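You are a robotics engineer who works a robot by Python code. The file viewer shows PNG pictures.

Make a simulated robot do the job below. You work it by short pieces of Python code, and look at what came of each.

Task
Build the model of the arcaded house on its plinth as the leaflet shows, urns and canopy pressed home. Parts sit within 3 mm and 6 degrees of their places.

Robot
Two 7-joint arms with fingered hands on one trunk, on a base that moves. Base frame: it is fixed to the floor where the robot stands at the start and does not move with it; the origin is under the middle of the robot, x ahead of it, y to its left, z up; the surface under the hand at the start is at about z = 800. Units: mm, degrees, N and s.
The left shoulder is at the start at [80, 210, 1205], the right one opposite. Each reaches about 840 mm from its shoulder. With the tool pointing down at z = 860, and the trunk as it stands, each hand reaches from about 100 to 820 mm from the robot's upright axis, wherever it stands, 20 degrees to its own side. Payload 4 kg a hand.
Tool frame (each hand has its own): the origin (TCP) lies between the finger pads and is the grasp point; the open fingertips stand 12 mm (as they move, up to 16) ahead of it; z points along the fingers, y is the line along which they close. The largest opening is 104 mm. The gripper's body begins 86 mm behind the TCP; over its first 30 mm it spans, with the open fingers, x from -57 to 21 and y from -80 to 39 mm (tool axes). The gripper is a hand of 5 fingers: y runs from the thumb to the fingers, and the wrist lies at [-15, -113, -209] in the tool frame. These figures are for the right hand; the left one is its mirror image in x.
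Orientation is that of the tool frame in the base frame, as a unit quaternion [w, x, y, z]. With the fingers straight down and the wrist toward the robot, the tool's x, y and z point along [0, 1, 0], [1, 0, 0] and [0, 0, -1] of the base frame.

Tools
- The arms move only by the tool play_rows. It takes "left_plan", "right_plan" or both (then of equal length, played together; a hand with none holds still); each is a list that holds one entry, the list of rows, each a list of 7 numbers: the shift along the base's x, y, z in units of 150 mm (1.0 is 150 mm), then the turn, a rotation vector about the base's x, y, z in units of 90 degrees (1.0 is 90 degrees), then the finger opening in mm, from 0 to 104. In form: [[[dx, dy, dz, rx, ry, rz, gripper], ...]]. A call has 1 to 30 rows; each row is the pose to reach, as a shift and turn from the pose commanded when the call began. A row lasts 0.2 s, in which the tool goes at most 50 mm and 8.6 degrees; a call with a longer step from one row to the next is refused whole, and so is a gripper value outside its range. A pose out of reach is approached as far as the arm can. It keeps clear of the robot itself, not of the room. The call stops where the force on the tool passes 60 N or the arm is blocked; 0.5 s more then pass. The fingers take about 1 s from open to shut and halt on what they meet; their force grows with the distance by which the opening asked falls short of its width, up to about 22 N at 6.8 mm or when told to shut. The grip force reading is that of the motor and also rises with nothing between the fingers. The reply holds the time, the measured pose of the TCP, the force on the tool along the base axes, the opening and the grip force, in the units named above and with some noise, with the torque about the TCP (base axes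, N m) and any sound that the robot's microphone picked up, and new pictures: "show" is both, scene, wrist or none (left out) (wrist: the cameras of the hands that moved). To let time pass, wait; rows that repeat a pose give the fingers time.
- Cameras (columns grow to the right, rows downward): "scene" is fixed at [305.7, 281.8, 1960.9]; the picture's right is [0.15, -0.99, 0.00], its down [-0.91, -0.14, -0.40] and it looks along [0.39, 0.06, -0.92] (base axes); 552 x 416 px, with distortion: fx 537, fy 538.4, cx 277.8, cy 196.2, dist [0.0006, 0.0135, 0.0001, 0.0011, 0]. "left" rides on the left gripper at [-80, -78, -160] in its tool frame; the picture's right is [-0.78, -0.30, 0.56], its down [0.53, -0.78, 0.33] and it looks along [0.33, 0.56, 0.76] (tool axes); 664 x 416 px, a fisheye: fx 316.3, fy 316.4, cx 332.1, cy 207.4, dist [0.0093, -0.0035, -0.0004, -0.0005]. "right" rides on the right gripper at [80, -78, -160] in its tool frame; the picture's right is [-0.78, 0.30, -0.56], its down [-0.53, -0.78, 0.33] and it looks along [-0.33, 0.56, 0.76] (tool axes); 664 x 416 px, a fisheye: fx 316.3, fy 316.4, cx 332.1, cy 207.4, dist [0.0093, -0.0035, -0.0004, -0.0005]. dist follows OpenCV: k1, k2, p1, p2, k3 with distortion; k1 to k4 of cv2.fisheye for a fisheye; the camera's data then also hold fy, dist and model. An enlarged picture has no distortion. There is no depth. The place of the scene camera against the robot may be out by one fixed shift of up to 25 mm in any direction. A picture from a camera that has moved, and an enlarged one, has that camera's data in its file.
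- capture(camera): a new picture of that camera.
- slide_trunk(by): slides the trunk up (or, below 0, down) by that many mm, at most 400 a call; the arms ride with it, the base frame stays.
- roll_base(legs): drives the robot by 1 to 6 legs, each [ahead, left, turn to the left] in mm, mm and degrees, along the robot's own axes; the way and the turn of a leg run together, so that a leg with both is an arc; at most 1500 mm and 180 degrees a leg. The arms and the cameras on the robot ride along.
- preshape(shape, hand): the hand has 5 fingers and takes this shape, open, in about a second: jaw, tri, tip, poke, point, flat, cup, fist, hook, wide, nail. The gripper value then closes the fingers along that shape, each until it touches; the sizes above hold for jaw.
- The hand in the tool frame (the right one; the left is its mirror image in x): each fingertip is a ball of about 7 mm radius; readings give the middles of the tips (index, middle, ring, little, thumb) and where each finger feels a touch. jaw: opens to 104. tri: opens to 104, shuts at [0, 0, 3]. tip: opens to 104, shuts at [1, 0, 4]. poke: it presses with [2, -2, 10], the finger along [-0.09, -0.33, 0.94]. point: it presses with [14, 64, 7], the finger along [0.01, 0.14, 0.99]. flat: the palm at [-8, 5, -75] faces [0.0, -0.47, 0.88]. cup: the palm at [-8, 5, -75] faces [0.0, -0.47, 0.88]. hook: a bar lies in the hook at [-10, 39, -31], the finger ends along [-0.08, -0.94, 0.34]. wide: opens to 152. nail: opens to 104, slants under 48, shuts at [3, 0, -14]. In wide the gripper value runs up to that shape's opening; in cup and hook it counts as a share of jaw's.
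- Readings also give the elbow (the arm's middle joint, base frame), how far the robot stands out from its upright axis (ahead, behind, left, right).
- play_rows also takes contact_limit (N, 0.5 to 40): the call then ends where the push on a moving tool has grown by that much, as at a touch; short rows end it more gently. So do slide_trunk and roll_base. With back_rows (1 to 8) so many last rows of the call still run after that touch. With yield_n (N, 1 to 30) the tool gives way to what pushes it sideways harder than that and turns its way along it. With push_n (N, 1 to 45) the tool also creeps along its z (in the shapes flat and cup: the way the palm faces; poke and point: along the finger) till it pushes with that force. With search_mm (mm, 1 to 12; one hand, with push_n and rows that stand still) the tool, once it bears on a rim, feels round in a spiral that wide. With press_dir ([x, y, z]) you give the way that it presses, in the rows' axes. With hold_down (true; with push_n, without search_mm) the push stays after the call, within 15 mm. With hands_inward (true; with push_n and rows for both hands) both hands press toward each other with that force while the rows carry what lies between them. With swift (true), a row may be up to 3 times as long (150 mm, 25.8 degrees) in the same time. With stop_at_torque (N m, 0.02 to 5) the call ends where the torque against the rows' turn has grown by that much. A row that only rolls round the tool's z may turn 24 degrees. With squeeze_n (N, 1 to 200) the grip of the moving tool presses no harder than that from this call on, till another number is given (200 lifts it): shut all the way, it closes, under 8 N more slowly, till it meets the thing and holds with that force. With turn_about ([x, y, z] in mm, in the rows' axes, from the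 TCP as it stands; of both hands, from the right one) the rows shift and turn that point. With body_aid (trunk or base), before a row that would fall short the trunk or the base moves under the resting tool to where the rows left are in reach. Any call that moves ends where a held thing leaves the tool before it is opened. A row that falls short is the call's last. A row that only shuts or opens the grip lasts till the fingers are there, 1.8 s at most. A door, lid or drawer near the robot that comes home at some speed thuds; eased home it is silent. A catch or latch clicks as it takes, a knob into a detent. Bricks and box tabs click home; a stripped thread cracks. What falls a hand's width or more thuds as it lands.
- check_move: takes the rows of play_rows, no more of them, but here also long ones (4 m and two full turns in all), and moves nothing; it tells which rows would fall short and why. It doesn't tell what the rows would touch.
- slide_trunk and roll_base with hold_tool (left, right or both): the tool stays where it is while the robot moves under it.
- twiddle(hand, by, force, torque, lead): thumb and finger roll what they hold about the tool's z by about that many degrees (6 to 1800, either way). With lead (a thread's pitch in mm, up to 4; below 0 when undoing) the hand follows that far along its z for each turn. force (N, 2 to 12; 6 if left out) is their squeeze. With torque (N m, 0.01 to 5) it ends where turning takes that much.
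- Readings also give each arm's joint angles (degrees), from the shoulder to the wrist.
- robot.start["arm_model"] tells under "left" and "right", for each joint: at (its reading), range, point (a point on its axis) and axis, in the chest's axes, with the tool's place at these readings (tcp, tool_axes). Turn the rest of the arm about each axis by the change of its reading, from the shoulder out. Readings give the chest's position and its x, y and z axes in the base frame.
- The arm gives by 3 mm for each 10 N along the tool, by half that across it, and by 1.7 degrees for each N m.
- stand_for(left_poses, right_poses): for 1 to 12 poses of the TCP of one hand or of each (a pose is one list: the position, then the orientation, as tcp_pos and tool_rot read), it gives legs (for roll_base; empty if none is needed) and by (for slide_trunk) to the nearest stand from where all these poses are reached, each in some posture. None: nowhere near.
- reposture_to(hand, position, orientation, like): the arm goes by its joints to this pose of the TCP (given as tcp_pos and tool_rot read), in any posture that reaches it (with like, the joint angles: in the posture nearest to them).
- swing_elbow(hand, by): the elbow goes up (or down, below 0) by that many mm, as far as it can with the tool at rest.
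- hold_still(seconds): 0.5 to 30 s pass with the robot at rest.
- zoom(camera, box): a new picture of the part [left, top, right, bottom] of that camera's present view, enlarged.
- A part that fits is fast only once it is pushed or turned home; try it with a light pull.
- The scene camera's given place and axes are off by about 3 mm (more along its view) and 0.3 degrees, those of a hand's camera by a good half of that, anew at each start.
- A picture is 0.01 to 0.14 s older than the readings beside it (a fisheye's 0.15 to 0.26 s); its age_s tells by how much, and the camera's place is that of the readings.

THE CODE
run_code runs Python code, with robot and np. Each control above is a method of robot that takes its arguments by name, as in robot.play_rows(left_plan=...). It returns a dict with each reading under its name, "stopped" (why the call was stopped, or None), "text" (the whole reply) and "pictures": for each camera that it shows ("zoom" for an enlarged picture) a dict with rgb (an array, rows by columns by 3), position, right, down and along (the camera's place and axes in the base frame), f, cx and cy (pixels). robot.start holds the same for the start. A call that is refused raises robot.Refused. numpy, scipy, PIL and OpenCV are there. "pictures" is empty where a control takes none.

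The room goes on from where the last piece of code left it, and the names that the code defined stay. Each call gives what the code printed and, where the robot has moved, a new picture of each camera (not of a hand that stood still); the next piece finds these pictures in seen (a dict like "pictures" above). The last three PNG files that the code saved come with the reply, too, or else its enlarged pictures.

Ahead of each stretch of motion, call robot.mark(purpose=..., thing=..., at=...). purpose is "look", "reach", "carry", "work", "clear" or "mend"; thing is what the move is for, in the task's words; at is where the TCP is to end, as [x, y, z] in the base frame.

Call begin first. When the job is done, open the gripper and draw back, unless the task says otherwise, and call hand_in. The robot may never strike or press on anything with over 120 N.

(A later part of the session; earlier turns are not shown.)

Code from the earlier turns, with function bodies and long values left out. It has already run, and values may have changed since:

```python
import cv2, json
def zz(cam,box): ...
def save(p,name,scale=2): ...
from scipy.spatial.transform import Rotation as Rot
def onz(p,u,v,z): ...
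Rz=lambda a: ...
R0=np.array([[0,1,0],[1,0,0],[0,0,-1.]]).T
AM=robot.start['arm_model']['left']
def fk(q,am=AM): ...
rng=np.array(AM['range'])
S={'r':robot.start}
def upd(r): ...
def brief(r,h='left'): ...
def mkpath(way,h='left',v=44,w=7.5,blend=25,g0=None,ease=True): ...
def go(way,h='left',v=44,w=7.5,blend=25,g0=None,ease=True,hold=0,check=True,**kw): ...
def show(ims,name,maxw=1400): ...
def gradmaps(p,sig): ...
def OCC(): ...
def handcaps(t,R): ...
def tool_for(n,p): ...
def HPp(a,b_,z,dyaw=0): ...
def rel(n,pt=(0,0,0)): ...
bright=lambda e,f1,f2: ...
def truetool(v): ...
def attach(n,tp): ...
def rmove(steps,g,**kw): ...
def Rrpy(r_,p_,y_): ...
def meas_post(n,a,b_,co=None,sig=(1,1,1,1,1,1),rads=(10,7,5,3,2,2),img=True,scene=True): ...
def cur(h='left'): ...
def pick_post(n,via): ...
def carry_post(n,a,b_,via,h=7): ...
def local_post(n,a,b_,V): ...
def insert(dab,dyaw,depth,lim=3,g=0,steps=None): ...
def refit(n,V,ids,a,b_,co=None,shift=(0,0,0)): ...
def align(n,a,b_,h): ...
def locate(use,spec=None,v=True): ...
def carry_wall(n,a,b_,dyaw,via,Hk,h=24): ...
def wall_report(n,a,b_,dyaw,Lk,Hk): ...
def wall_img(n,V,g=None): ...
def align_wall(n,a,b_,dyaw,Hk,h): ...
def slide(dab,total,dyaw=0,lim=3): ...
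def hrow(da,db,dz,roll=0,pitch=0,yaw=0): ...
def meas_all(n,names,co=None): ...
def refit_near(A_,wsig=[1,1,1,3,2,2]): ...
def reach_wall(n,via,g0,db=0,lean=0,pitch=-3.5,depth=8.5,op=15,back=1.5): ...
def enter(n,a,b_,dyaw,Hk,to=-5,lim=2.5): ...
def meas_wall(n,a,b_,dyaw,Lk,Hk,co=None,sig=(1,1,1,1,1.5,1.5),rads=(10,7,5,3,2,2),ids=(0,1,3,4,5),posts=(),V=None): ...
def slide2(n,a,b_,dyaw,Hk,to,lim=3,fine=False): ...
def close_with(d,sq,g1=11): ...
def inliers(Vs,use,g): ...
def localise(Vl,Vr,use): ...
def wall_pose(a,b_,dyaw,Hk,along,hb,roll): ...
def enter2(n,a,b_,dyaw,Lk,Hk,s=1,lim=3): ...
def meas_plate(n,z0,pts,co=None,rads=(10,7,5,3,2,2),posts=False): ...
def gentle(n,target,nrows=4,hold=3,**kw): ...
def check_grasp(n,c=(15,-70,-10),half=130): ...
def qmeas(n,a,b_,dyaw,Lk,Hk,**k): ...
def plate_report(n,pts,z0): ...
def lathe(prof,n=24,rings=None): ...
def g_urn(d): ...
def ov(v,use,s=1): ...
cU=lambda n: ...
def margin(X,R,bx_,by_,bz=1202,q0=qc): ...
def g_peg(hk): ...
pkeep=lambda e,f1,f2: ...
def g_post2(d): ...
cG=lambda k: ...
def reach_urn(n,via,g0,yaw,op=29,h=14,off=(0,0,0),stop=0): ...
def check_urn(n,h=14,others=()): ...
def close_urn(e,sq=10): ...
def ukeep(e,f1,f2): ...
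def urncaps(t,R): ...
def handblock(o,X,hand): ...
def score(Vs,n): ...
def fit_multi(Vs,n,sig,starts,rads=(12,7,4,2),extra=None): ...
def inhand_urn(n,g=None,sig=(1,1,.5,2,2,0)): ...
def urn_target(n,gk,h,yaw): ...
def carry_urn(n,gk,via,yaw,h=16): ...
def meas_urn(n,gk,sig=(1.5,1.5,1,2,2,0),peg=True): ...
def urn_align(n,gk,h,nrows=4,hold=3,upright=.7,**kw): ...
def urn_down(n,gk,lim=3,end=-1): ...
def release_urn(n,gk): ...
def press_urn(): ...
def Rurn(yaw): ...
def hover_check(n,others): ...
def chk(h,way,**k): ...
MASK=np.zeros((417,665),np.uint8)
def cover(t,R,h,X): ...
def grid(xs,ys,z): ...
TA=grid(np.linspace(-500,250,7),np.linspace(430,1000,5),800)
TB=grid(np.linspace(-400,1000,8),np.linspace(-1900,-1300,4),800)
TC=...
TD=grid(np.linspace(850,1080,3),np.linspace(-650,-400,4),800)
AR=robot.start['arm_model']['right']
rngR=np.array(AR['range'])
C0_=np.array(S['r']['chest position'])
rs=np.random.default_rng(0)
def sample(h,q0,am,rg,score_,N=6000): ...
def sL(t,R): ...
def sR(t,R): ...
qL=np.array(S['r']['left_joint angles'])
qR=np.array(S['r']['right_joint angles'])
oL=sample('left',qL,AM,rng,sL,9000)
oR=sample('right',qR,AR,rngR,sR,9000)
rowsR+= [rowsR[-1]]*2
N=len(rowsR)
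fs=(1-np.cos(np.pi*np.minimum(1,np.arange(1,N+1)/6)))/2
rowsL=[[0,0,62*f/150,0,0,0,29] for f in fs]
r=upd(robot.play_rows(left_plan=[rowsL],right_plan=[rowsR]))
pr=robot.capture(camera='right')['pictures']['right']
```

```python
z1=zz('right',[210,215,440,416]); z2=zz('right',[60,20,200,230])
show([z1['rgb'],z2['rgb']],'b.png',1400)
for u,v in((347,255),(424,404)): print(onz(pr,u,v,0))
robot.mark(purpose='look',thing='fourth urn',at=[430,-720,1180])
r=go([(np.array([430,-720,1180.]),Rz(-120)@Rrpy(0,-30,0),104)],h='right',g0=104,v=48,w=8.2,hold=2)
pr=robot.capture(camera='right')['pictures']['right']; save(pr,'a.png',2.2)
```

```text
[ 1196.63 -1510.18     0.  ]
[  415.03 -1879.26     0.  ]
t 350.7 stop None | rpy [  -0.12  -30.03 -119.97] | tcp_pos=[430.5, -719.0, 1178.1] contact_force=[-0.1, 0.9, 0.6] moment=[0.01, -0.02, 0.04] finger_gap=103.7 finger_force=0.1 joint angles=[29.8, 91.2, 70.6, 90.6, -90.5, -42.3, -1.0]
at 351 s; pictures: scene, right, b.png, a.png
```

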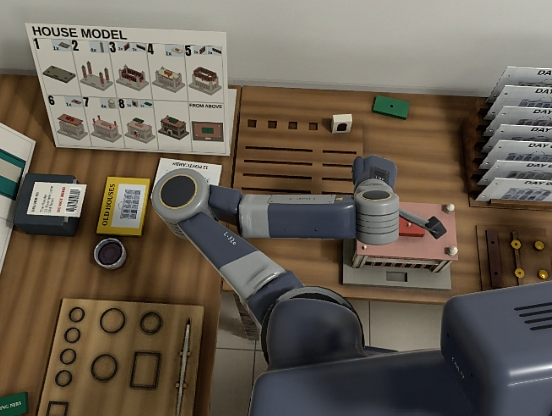

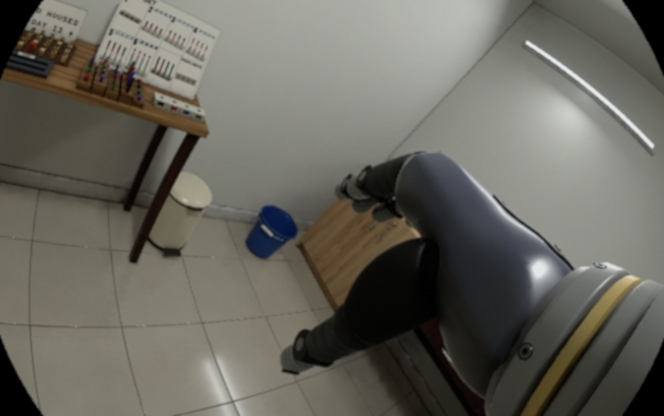

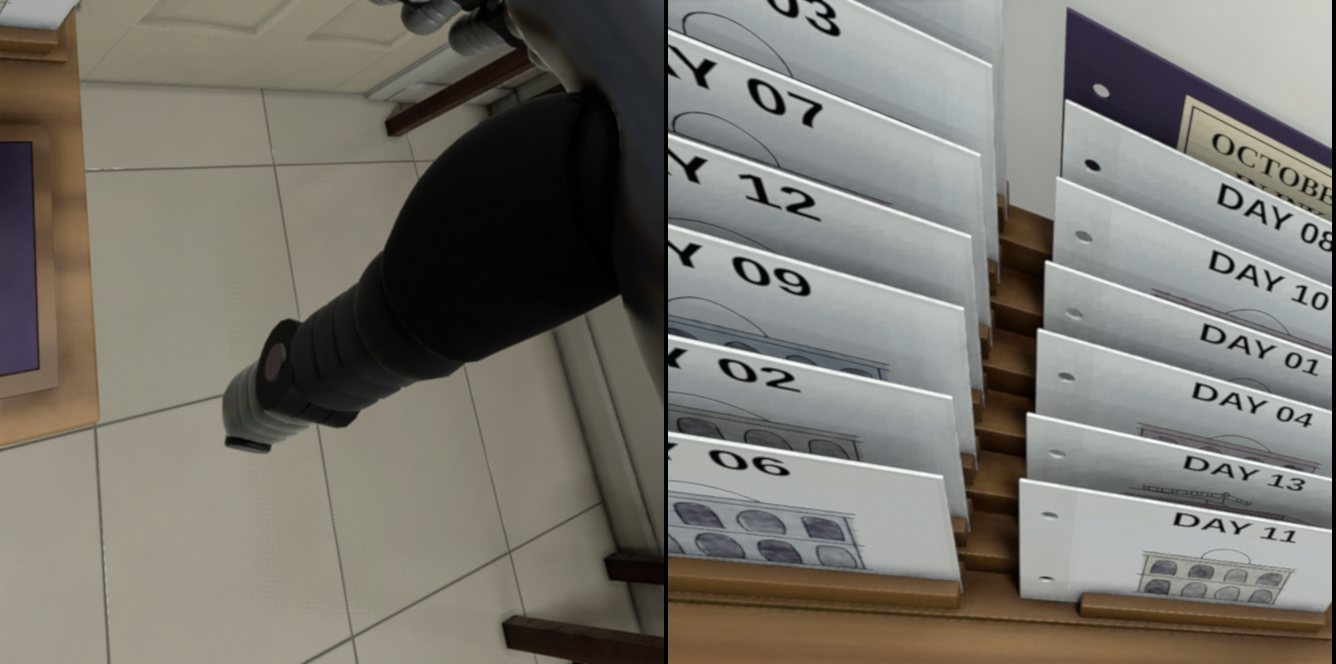

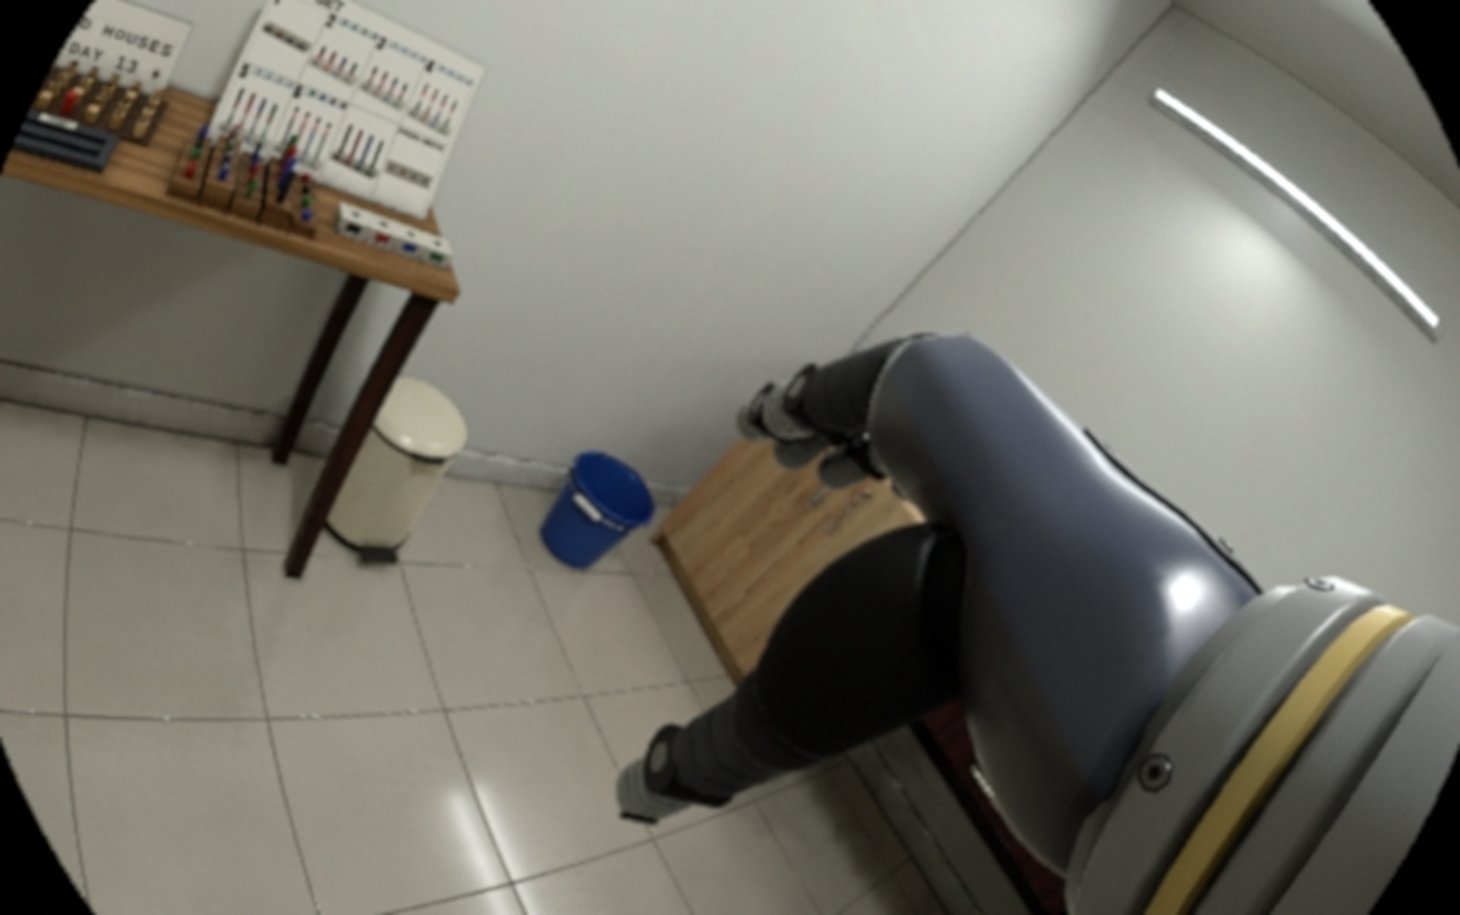

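```python
Z_=[zz('right',b)['rgb'] for b in([0,10,80,90],[60,30,150,120],[130,55,220,145])]
show(Z_,'a.png',2000)
Z_=[zz('right',b)['rgb'] for b in([0,170,170,340],[130,190,320,380],[280,290,450,416])]
show(Z_,'b.png',2000)
```

```text
at 351 s; pictures: a.png, b.png
```

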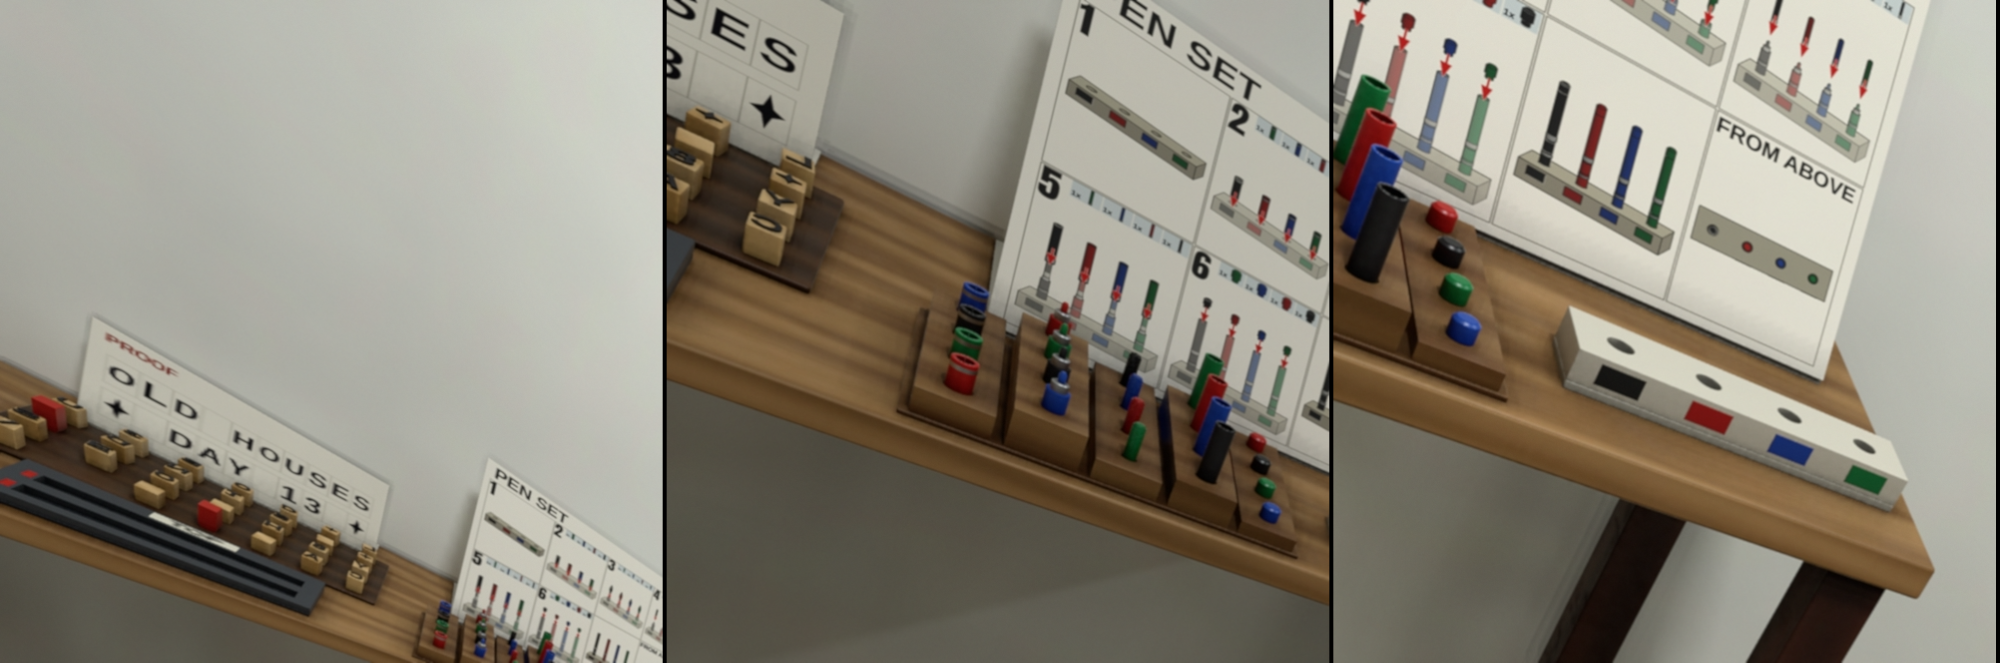

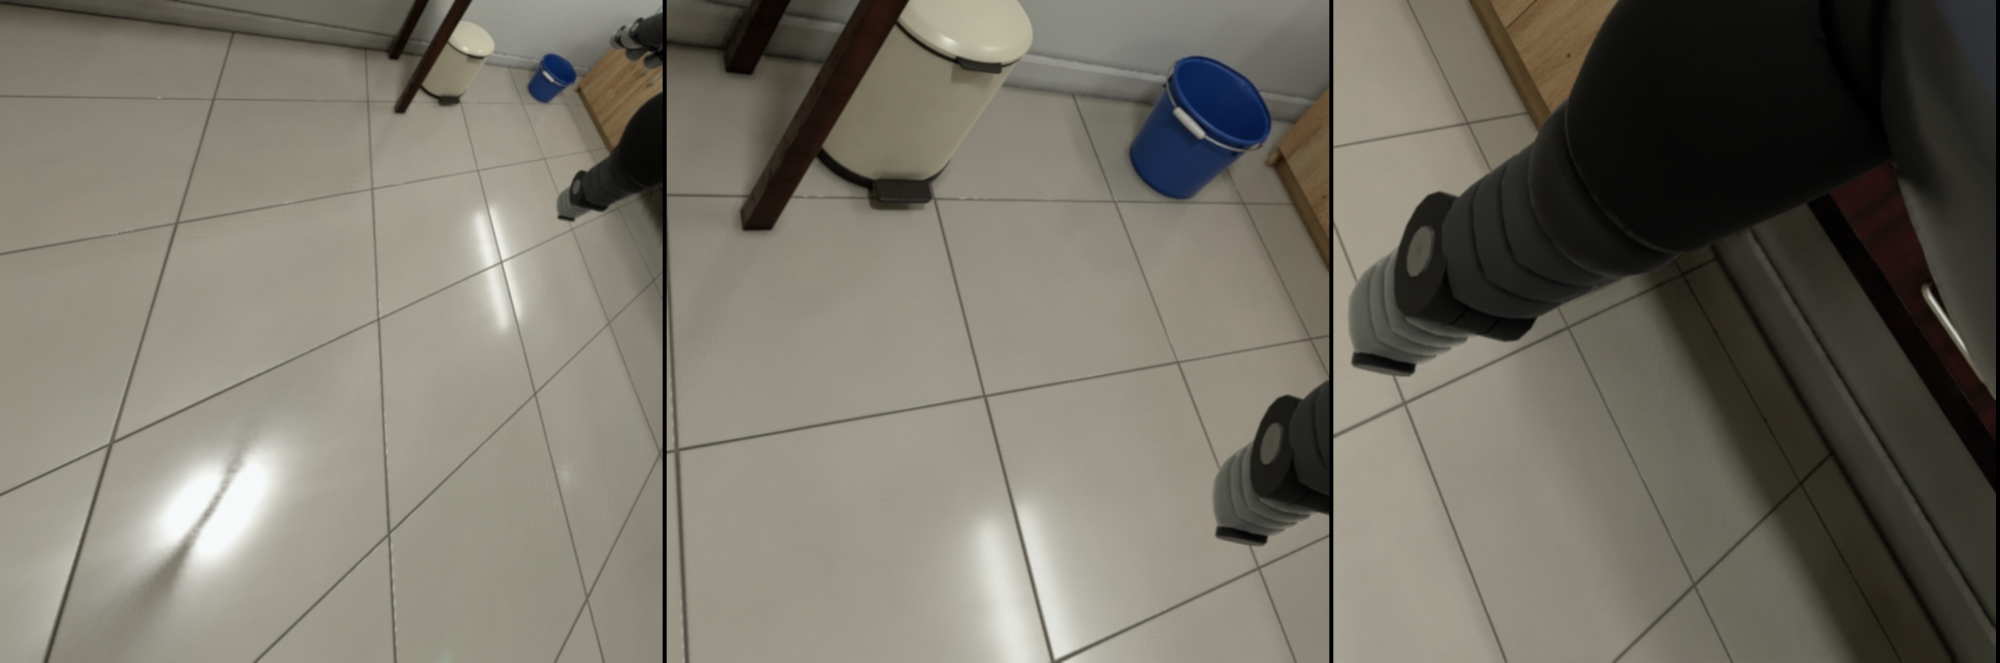

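```python
TE=grid(np.linspace(-1300,-700,3),np.linspace(-2200,1000,9),850)
for X,ro,pt,yw in(((200,-680,1230),0,-30,-190),((150,-640,1230),0,-35,-205),((150,-640,1230),-15,-35,-195),((150,-640,1230),15,-35,-215)):
    Rl=Rz(yw)@Rrpy(ro,pt,0); X=np.array(X,float)
    print(X,ro,pt,yw,[round(cover(X,Rl,'right',T)[0].mean(),2) for T in(TA,TC,TE)])
    rows=mkpath([(X,Rl,104)],'right',g0=104,v=48,w=8.2); print('   ',len(rows),robot.check_move(right_plan=[rows])['text'].split('\n')[0][:200])
for X,ro,pt,yw in(((620,740,1170),0,-20,125),((560,760,1170),-15,-15,140),((620,740,1170),-25,-10,135),((700,680,1170),-30,0,135),((520,780,1170),0,-25,140)):
    Rl=Rz(yw)@Rrpy(ro,pt,0); X=np.array(X,float)
    print(X,ro,pt,yw,[round(cover(X,Rl,'left',T)[0].mean(),2) for T in(TA,TC,TE)])
    rows=mkpath([(np.array([850,400,1130.]),Rz(40)@Rrpy(0,-12,0),29),(X,Rl,29)],'left',g0=29,v=48,w=8.2,blend=80); print('   ',len(rows),robot.check_move(left_plan=[rows])['text'].split('\n')[0][:260])
```

```text
[ 200. -680. 1230.] 0 -30 -190 [np.float64(0.03), np.float64(0.66), np.float64(0.52)]
    11 every row is in reach
[ 150. -640. 1230.] 0 -35 -205 [np.float64(0.09), np.float64(0.64), np.float64(0.52)]
    13 every row is in reach
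[ 150. -640. 1230.] -15 -35 -195 [np.float64(0.51), np.float64(0.66), np.float64(0.48)]
    13 every row is in reach
[ 150. -640. 1230.] 15 -35 -215 [np.float64(0.0), np.float64(0.66), np.float64(0.48)]
    13 every row is in reach
[ 620.  740. 1170.] 0 -20 125 [np.float64(0.17), np.float64(0.07), np.float64(0.0)]
    19 left hand would fall short: row 16, 17, 18, 19 (row 16: the arm would meet the robot's body; short by 8.0 mm and 2.0 degrees; another posture of the arm reaches the last pose; with body_aid the robot looks for a place from which the rows are in reach)
[ 560.  760. 1170.] -15 -15 140 [np.float64(0.06), np.float64(0.16), np.float64(0.3)]
    20 every row is in reach
[ 620.  740. 1170.] -25 -10 135 [np.float64(0.31), np.float64(0.2), np.float64(0.3)]
    20 every row is in reach
[ 700.  680. 1170.] -30 0 135 [np.float64(0.77), np.float64(0.18), np.float64(0.22)]
    20 every row is in reach
[ 520.  780. 1170.] 0 -25 140 [np.float64(0.34), np.float64(0.09), np.float64(0.0)]
    21 left hand would fall short: row 14, 15, 16, 17, 18, 19, 20, 21 (row 14: the arm would meet the robot's body; short by 15.0 mm and 3.0 degrees; another posture of the arm reaches the last pose; with body_aid the robot looks for a place from which the rows are i
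at 351 s; pictures: scene
```

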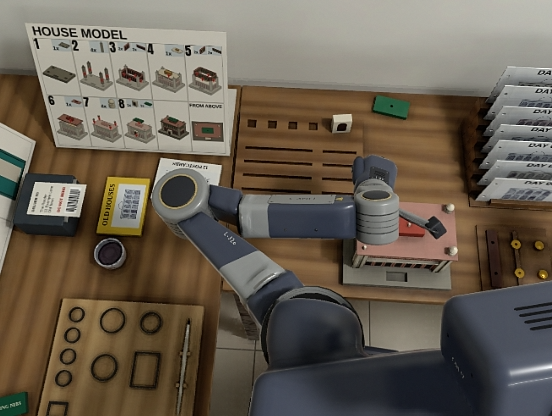

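```python
print('cabinet corner',onz(pr,297,246,0),'rear skirting',onz(pr,430,395,0))
TS=grid(np.linspace(-400,300,6),np.linspace(450,800,3),450); TF=grid(np.linspace(-800,0,4),np.linspace(-900,400,5),0)
X=np.array([0,-560,1250.]); out=[]
for ro in range(-45,31,15):
    for pt in range(-60,1,15):
        for yw in range(-270,-170,15):
            Rl=Rz(yw)@Rrpy(ro,pt,0); cv=[cover(X,Rl,'right',T)[0].mean() for T in(TA,TS,TE,TF)]; out.append((cv[0]+.7*cv[1]+.9*cv[2]+.4*cv[3],ro,pt,yw,np.round(cv,2)))
out.sort(key=lambda o:-o[0])
for o in out[:10]:
    Rl=Rz(o[3])@Rrpy(o[1],o[2],0); rows=mkpath([(np.array([200,-700,1220.]),Rz(-170)@Rrpy(o[1]/2,(o[2]-30)/2,0),104),(X,Rl,104)],'right',g0=104,v=48,w=8.2,blend=80)
    print(o,len(rows),robot.check_move(right_plan=[rows])['text'].split('\n')[0][:160])
```

```text
cabinet corner [-1048.5  -1926.54     0.  ] rear skirting [-1715.5   -706.02     0.  ]
(np.float64(2.3333333333333335), 30, 0, -225, array([1.  , 0.67, 0.74, 0.5 ])) 15 every row is in reach
(np.float64(2.3277777777777775), 30, 0, -270, array([1.  , 0.94, 0.41, 0.75])) 21 right hand would fall short: row 17, 18, 19, 20, 21 (row 17: the arm would meet the robot's body; short by 10.0 mm and 4.0 degrees; no clear posture reaches the
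(np.float64(2.3066666666666666), -45, -15, -195, array([1.  , 1.  , 0.41, 0.6 ])) 15 right hand would fall short: row 10, 11, 12, 13, 14, 15 (row 10: the arm would meet the robot's body; short by 11.0 mm and 2.0 degrees; no clear posture reaches
(np.float64(2.263333333333333), 30, 0, -255, array([1.  , 0.83, 0.44, 0.7 ])) 19 right hand would fall short: row 18, 19 (row 18: the arm would meet the robot's body; short by 12.0 mm and 5.0 degrees; the last pose is in reach with the trunk
(np.float64(2.258888888888889), 30, 0, -240, array([1.  , 0.72, 0.59, 0.55])) 17 every row is in reach
(np.float64(2.24), -45, -15, -210, array([1.  , 1.  , 0.33, 0.6 ])) 17 right hand would fall short: row 10, 11, 12, 13, 14, 15, 16, 17 (row 10: the arm would meet the robot's body; short by 5.0 mm and 1.0 degrees; no clear posture 
(np.float64(2.231111111111111), 15, -15, -270, array([1.  , 0.78, 0.41, 0.8 ])) 20 right hand would fall short: row 14, 15, 16, 17, 18, 19, 20 (row 14: the arm would meet the robot's body; short by 12.0 mm and 5.0 degrees; no clear posture rea
(np.float64(2.22), 0, -30, -270, array([1.  , 1.  , 0.33, 0.55])) 21 right hand would fall short: row 13, 14, 15, 16, 17, 18, 19, 20, 21 (row 13: the arm would meet the robot's body; short by 11.0 mm and 4.0 degrees; no clear pos
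(np.float64(2.2066666666666666), -30, -45, -225, array([1.  , 1.  , 0.41, 0.35])) 18 right hand would fall short: row 13, 14, 15, 16, 17, 18 (row 13: joint 4 at its end (1 is at the shoulder); short by 28.0 mm and 8.0 degrees; no clear posture r
(np.float64(2.2022222222222223), -45, -30, -195, array([1.  , 0.89, 0.44, 0.45])) 15 right hand would fall short: row 12, 13, 14, 15 (row 12: joint 4 at its end (1 is at the shoulder); short by 35.0 mm and 6.0 degrees; no clear posture reaches t
at 351 s; pictures: scene
```

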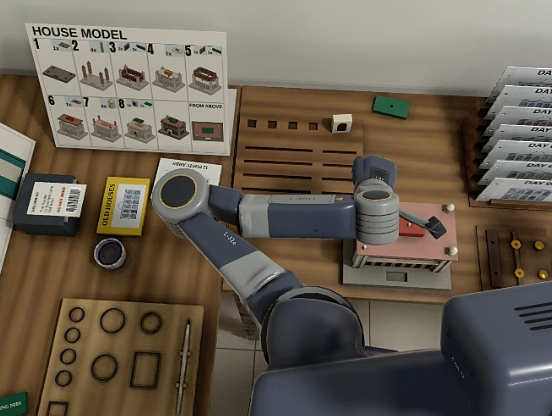

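```python
robot.mark(purpose='look',thing='fourth urn',at=[0,-560,1250])
Rl=Rz(-232)@Rrpy(30,0,0)
r=go([(np.array([200,-700,1220.]),Rz(-170)@Rrpy(15,-15,0),104),(X,Rl,104)],h='right',g0=104,v=48,w=8.2,blend=80,hold=2)
pr=robot.capture(camera='right')['pictures']['right']; save(pr,'a.png',2.4)
```

```text
t 355.3 stop None | rpy [ 30.28   0.1  127.61] | tcp_pos=[-0.3, -561.4, 1251.6] contact_force=[-0.1, 0.6, -0.1] moment=[-0.01, -0.01, -0.01] finger_gap=103.7 finger_force=0.1 joint angles=[97.2, 104.0, 60.1, 50.6, -115.1, -87.9, 84.4]
at 355 s; pictures: scene, right, a.png
```

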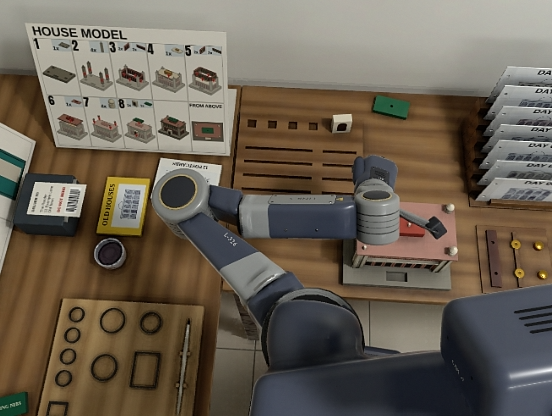

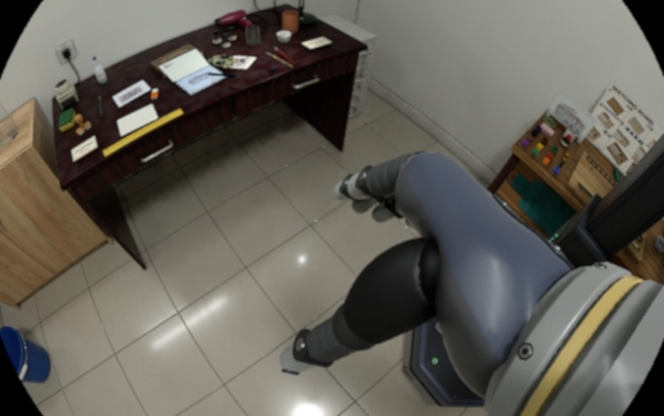

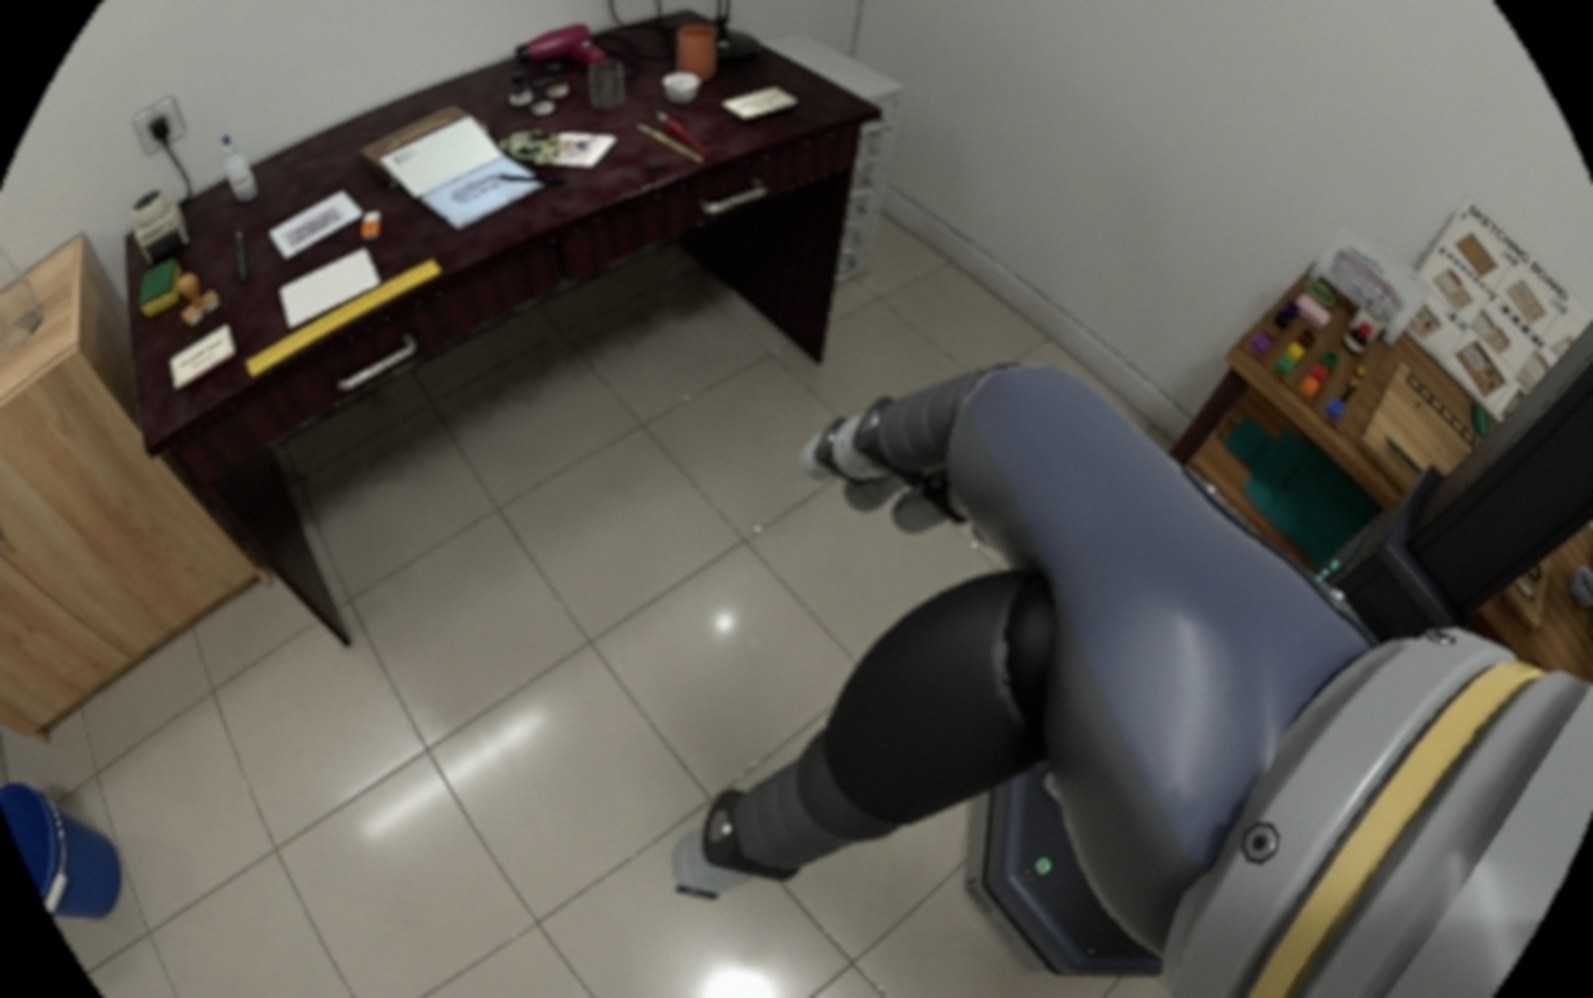

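```python
Z_=[zz('right',b)['rgb'] for b in([500,95,590,185],[555,125,635,205],[490,160,590,260])]
show(Z_,'a.png',2000)
Z_=[zz('right',b)['rgb'] for b in([45,70,165,190],[130,25,250,145],[200,0,300,85])]
show(Z_,'b.png',2000)
Z_=[zz('right',b)['rgb'] for b in([265,0,380,100],[0,80,90,190],[600,200,664,300])]
show(Z_,'c.png',2000)
```

```text
at 355 s; pictures: a.png, b.png, c.png
```

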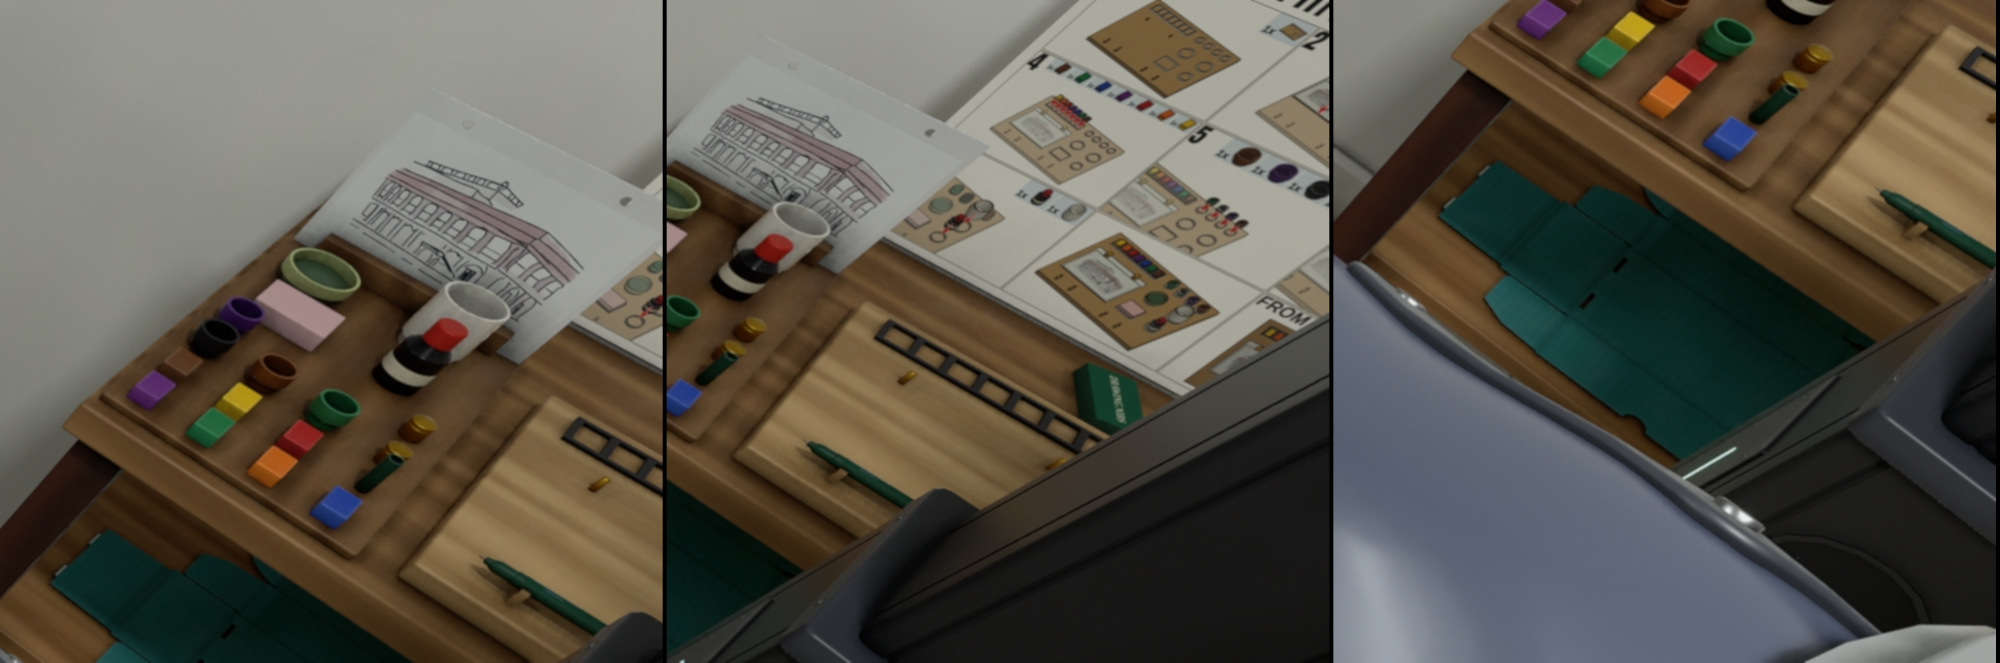

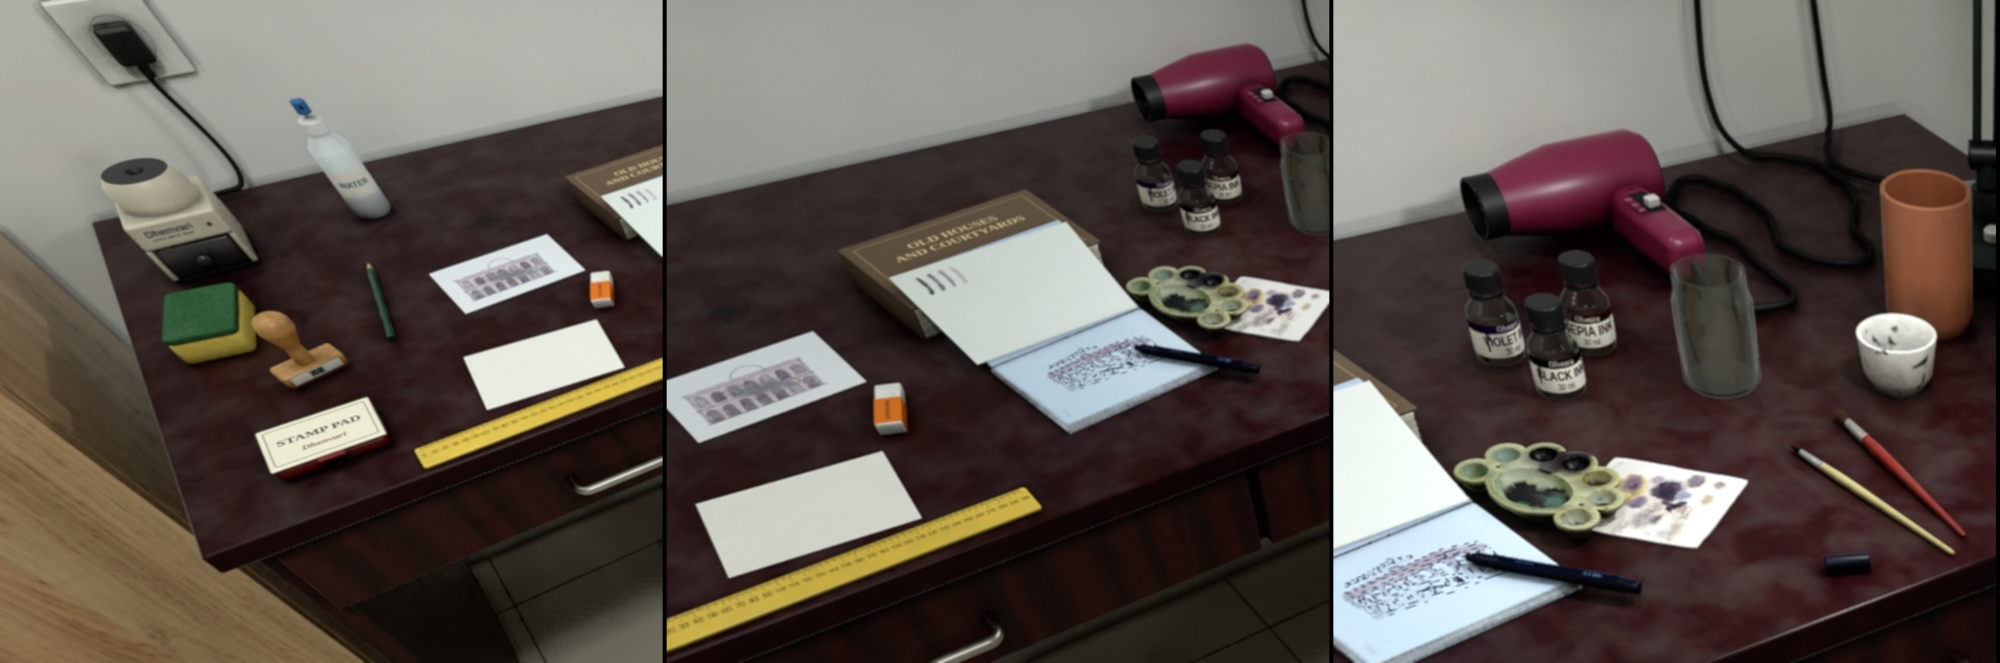

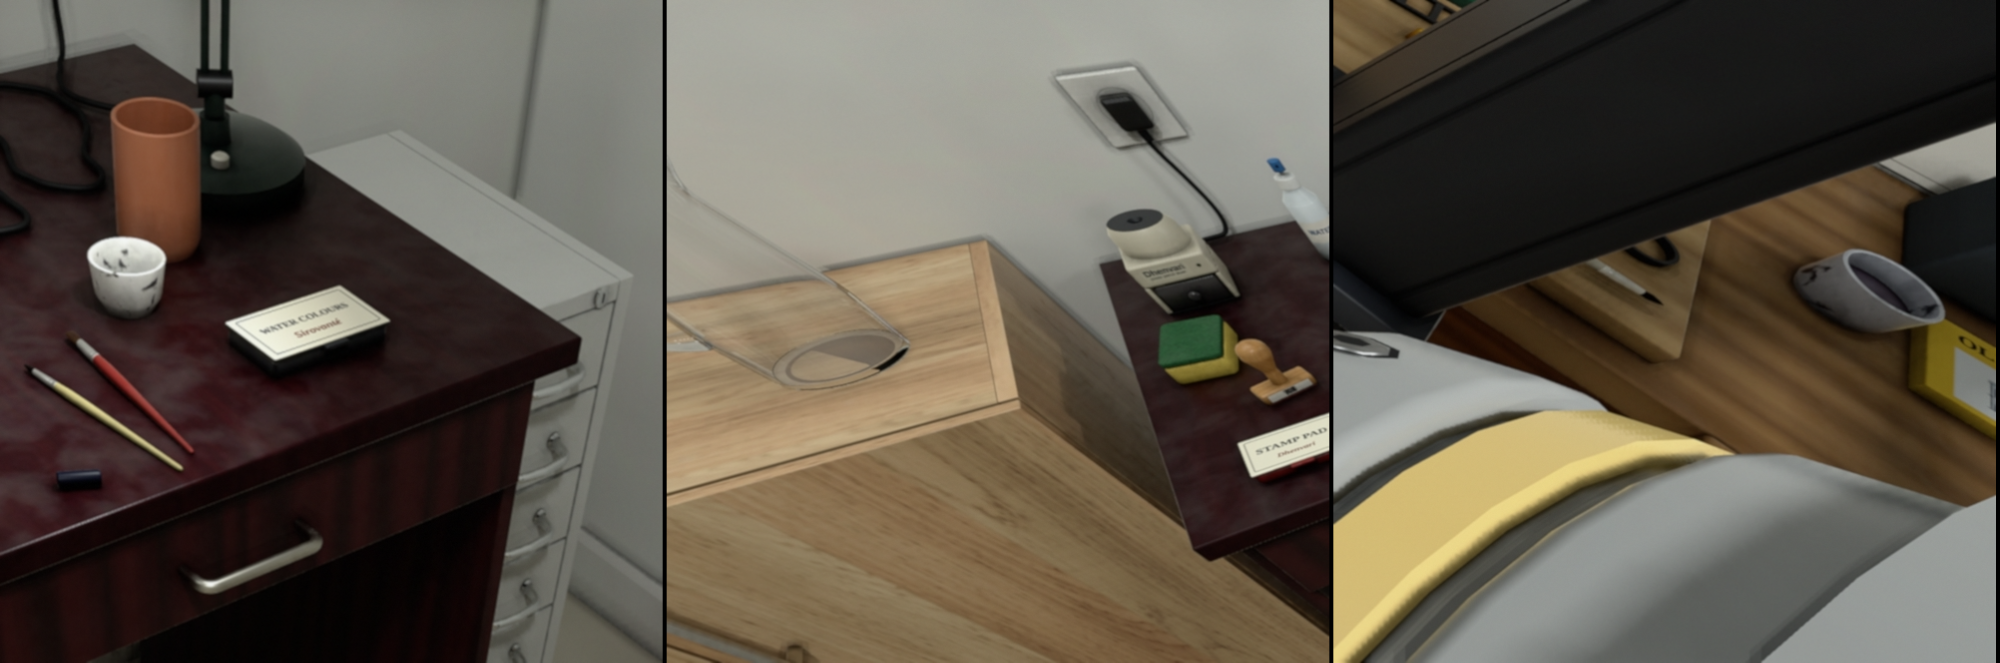

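```python
Z_=[zz('right',b)['rgb'] for b in([110,130,250,270],[240,80,400,240],[230,190,350,310])]
show(Z_,'a.png',2000)
Z_=[zz('right',b)['rgb'] for b in([20,250,180,410],[160,260,320,416],[290,310,450,416])]
show(Z_,'b.png',2000)
Z_=[zz('right',b)['rgb'] for b in([370,90,500,200],[395,215,420,240],[302,208,328,232])]
show(Z_,'c.png',2000)
```

```text
at 355 s; pictures: a.png, b.png, c.png
```

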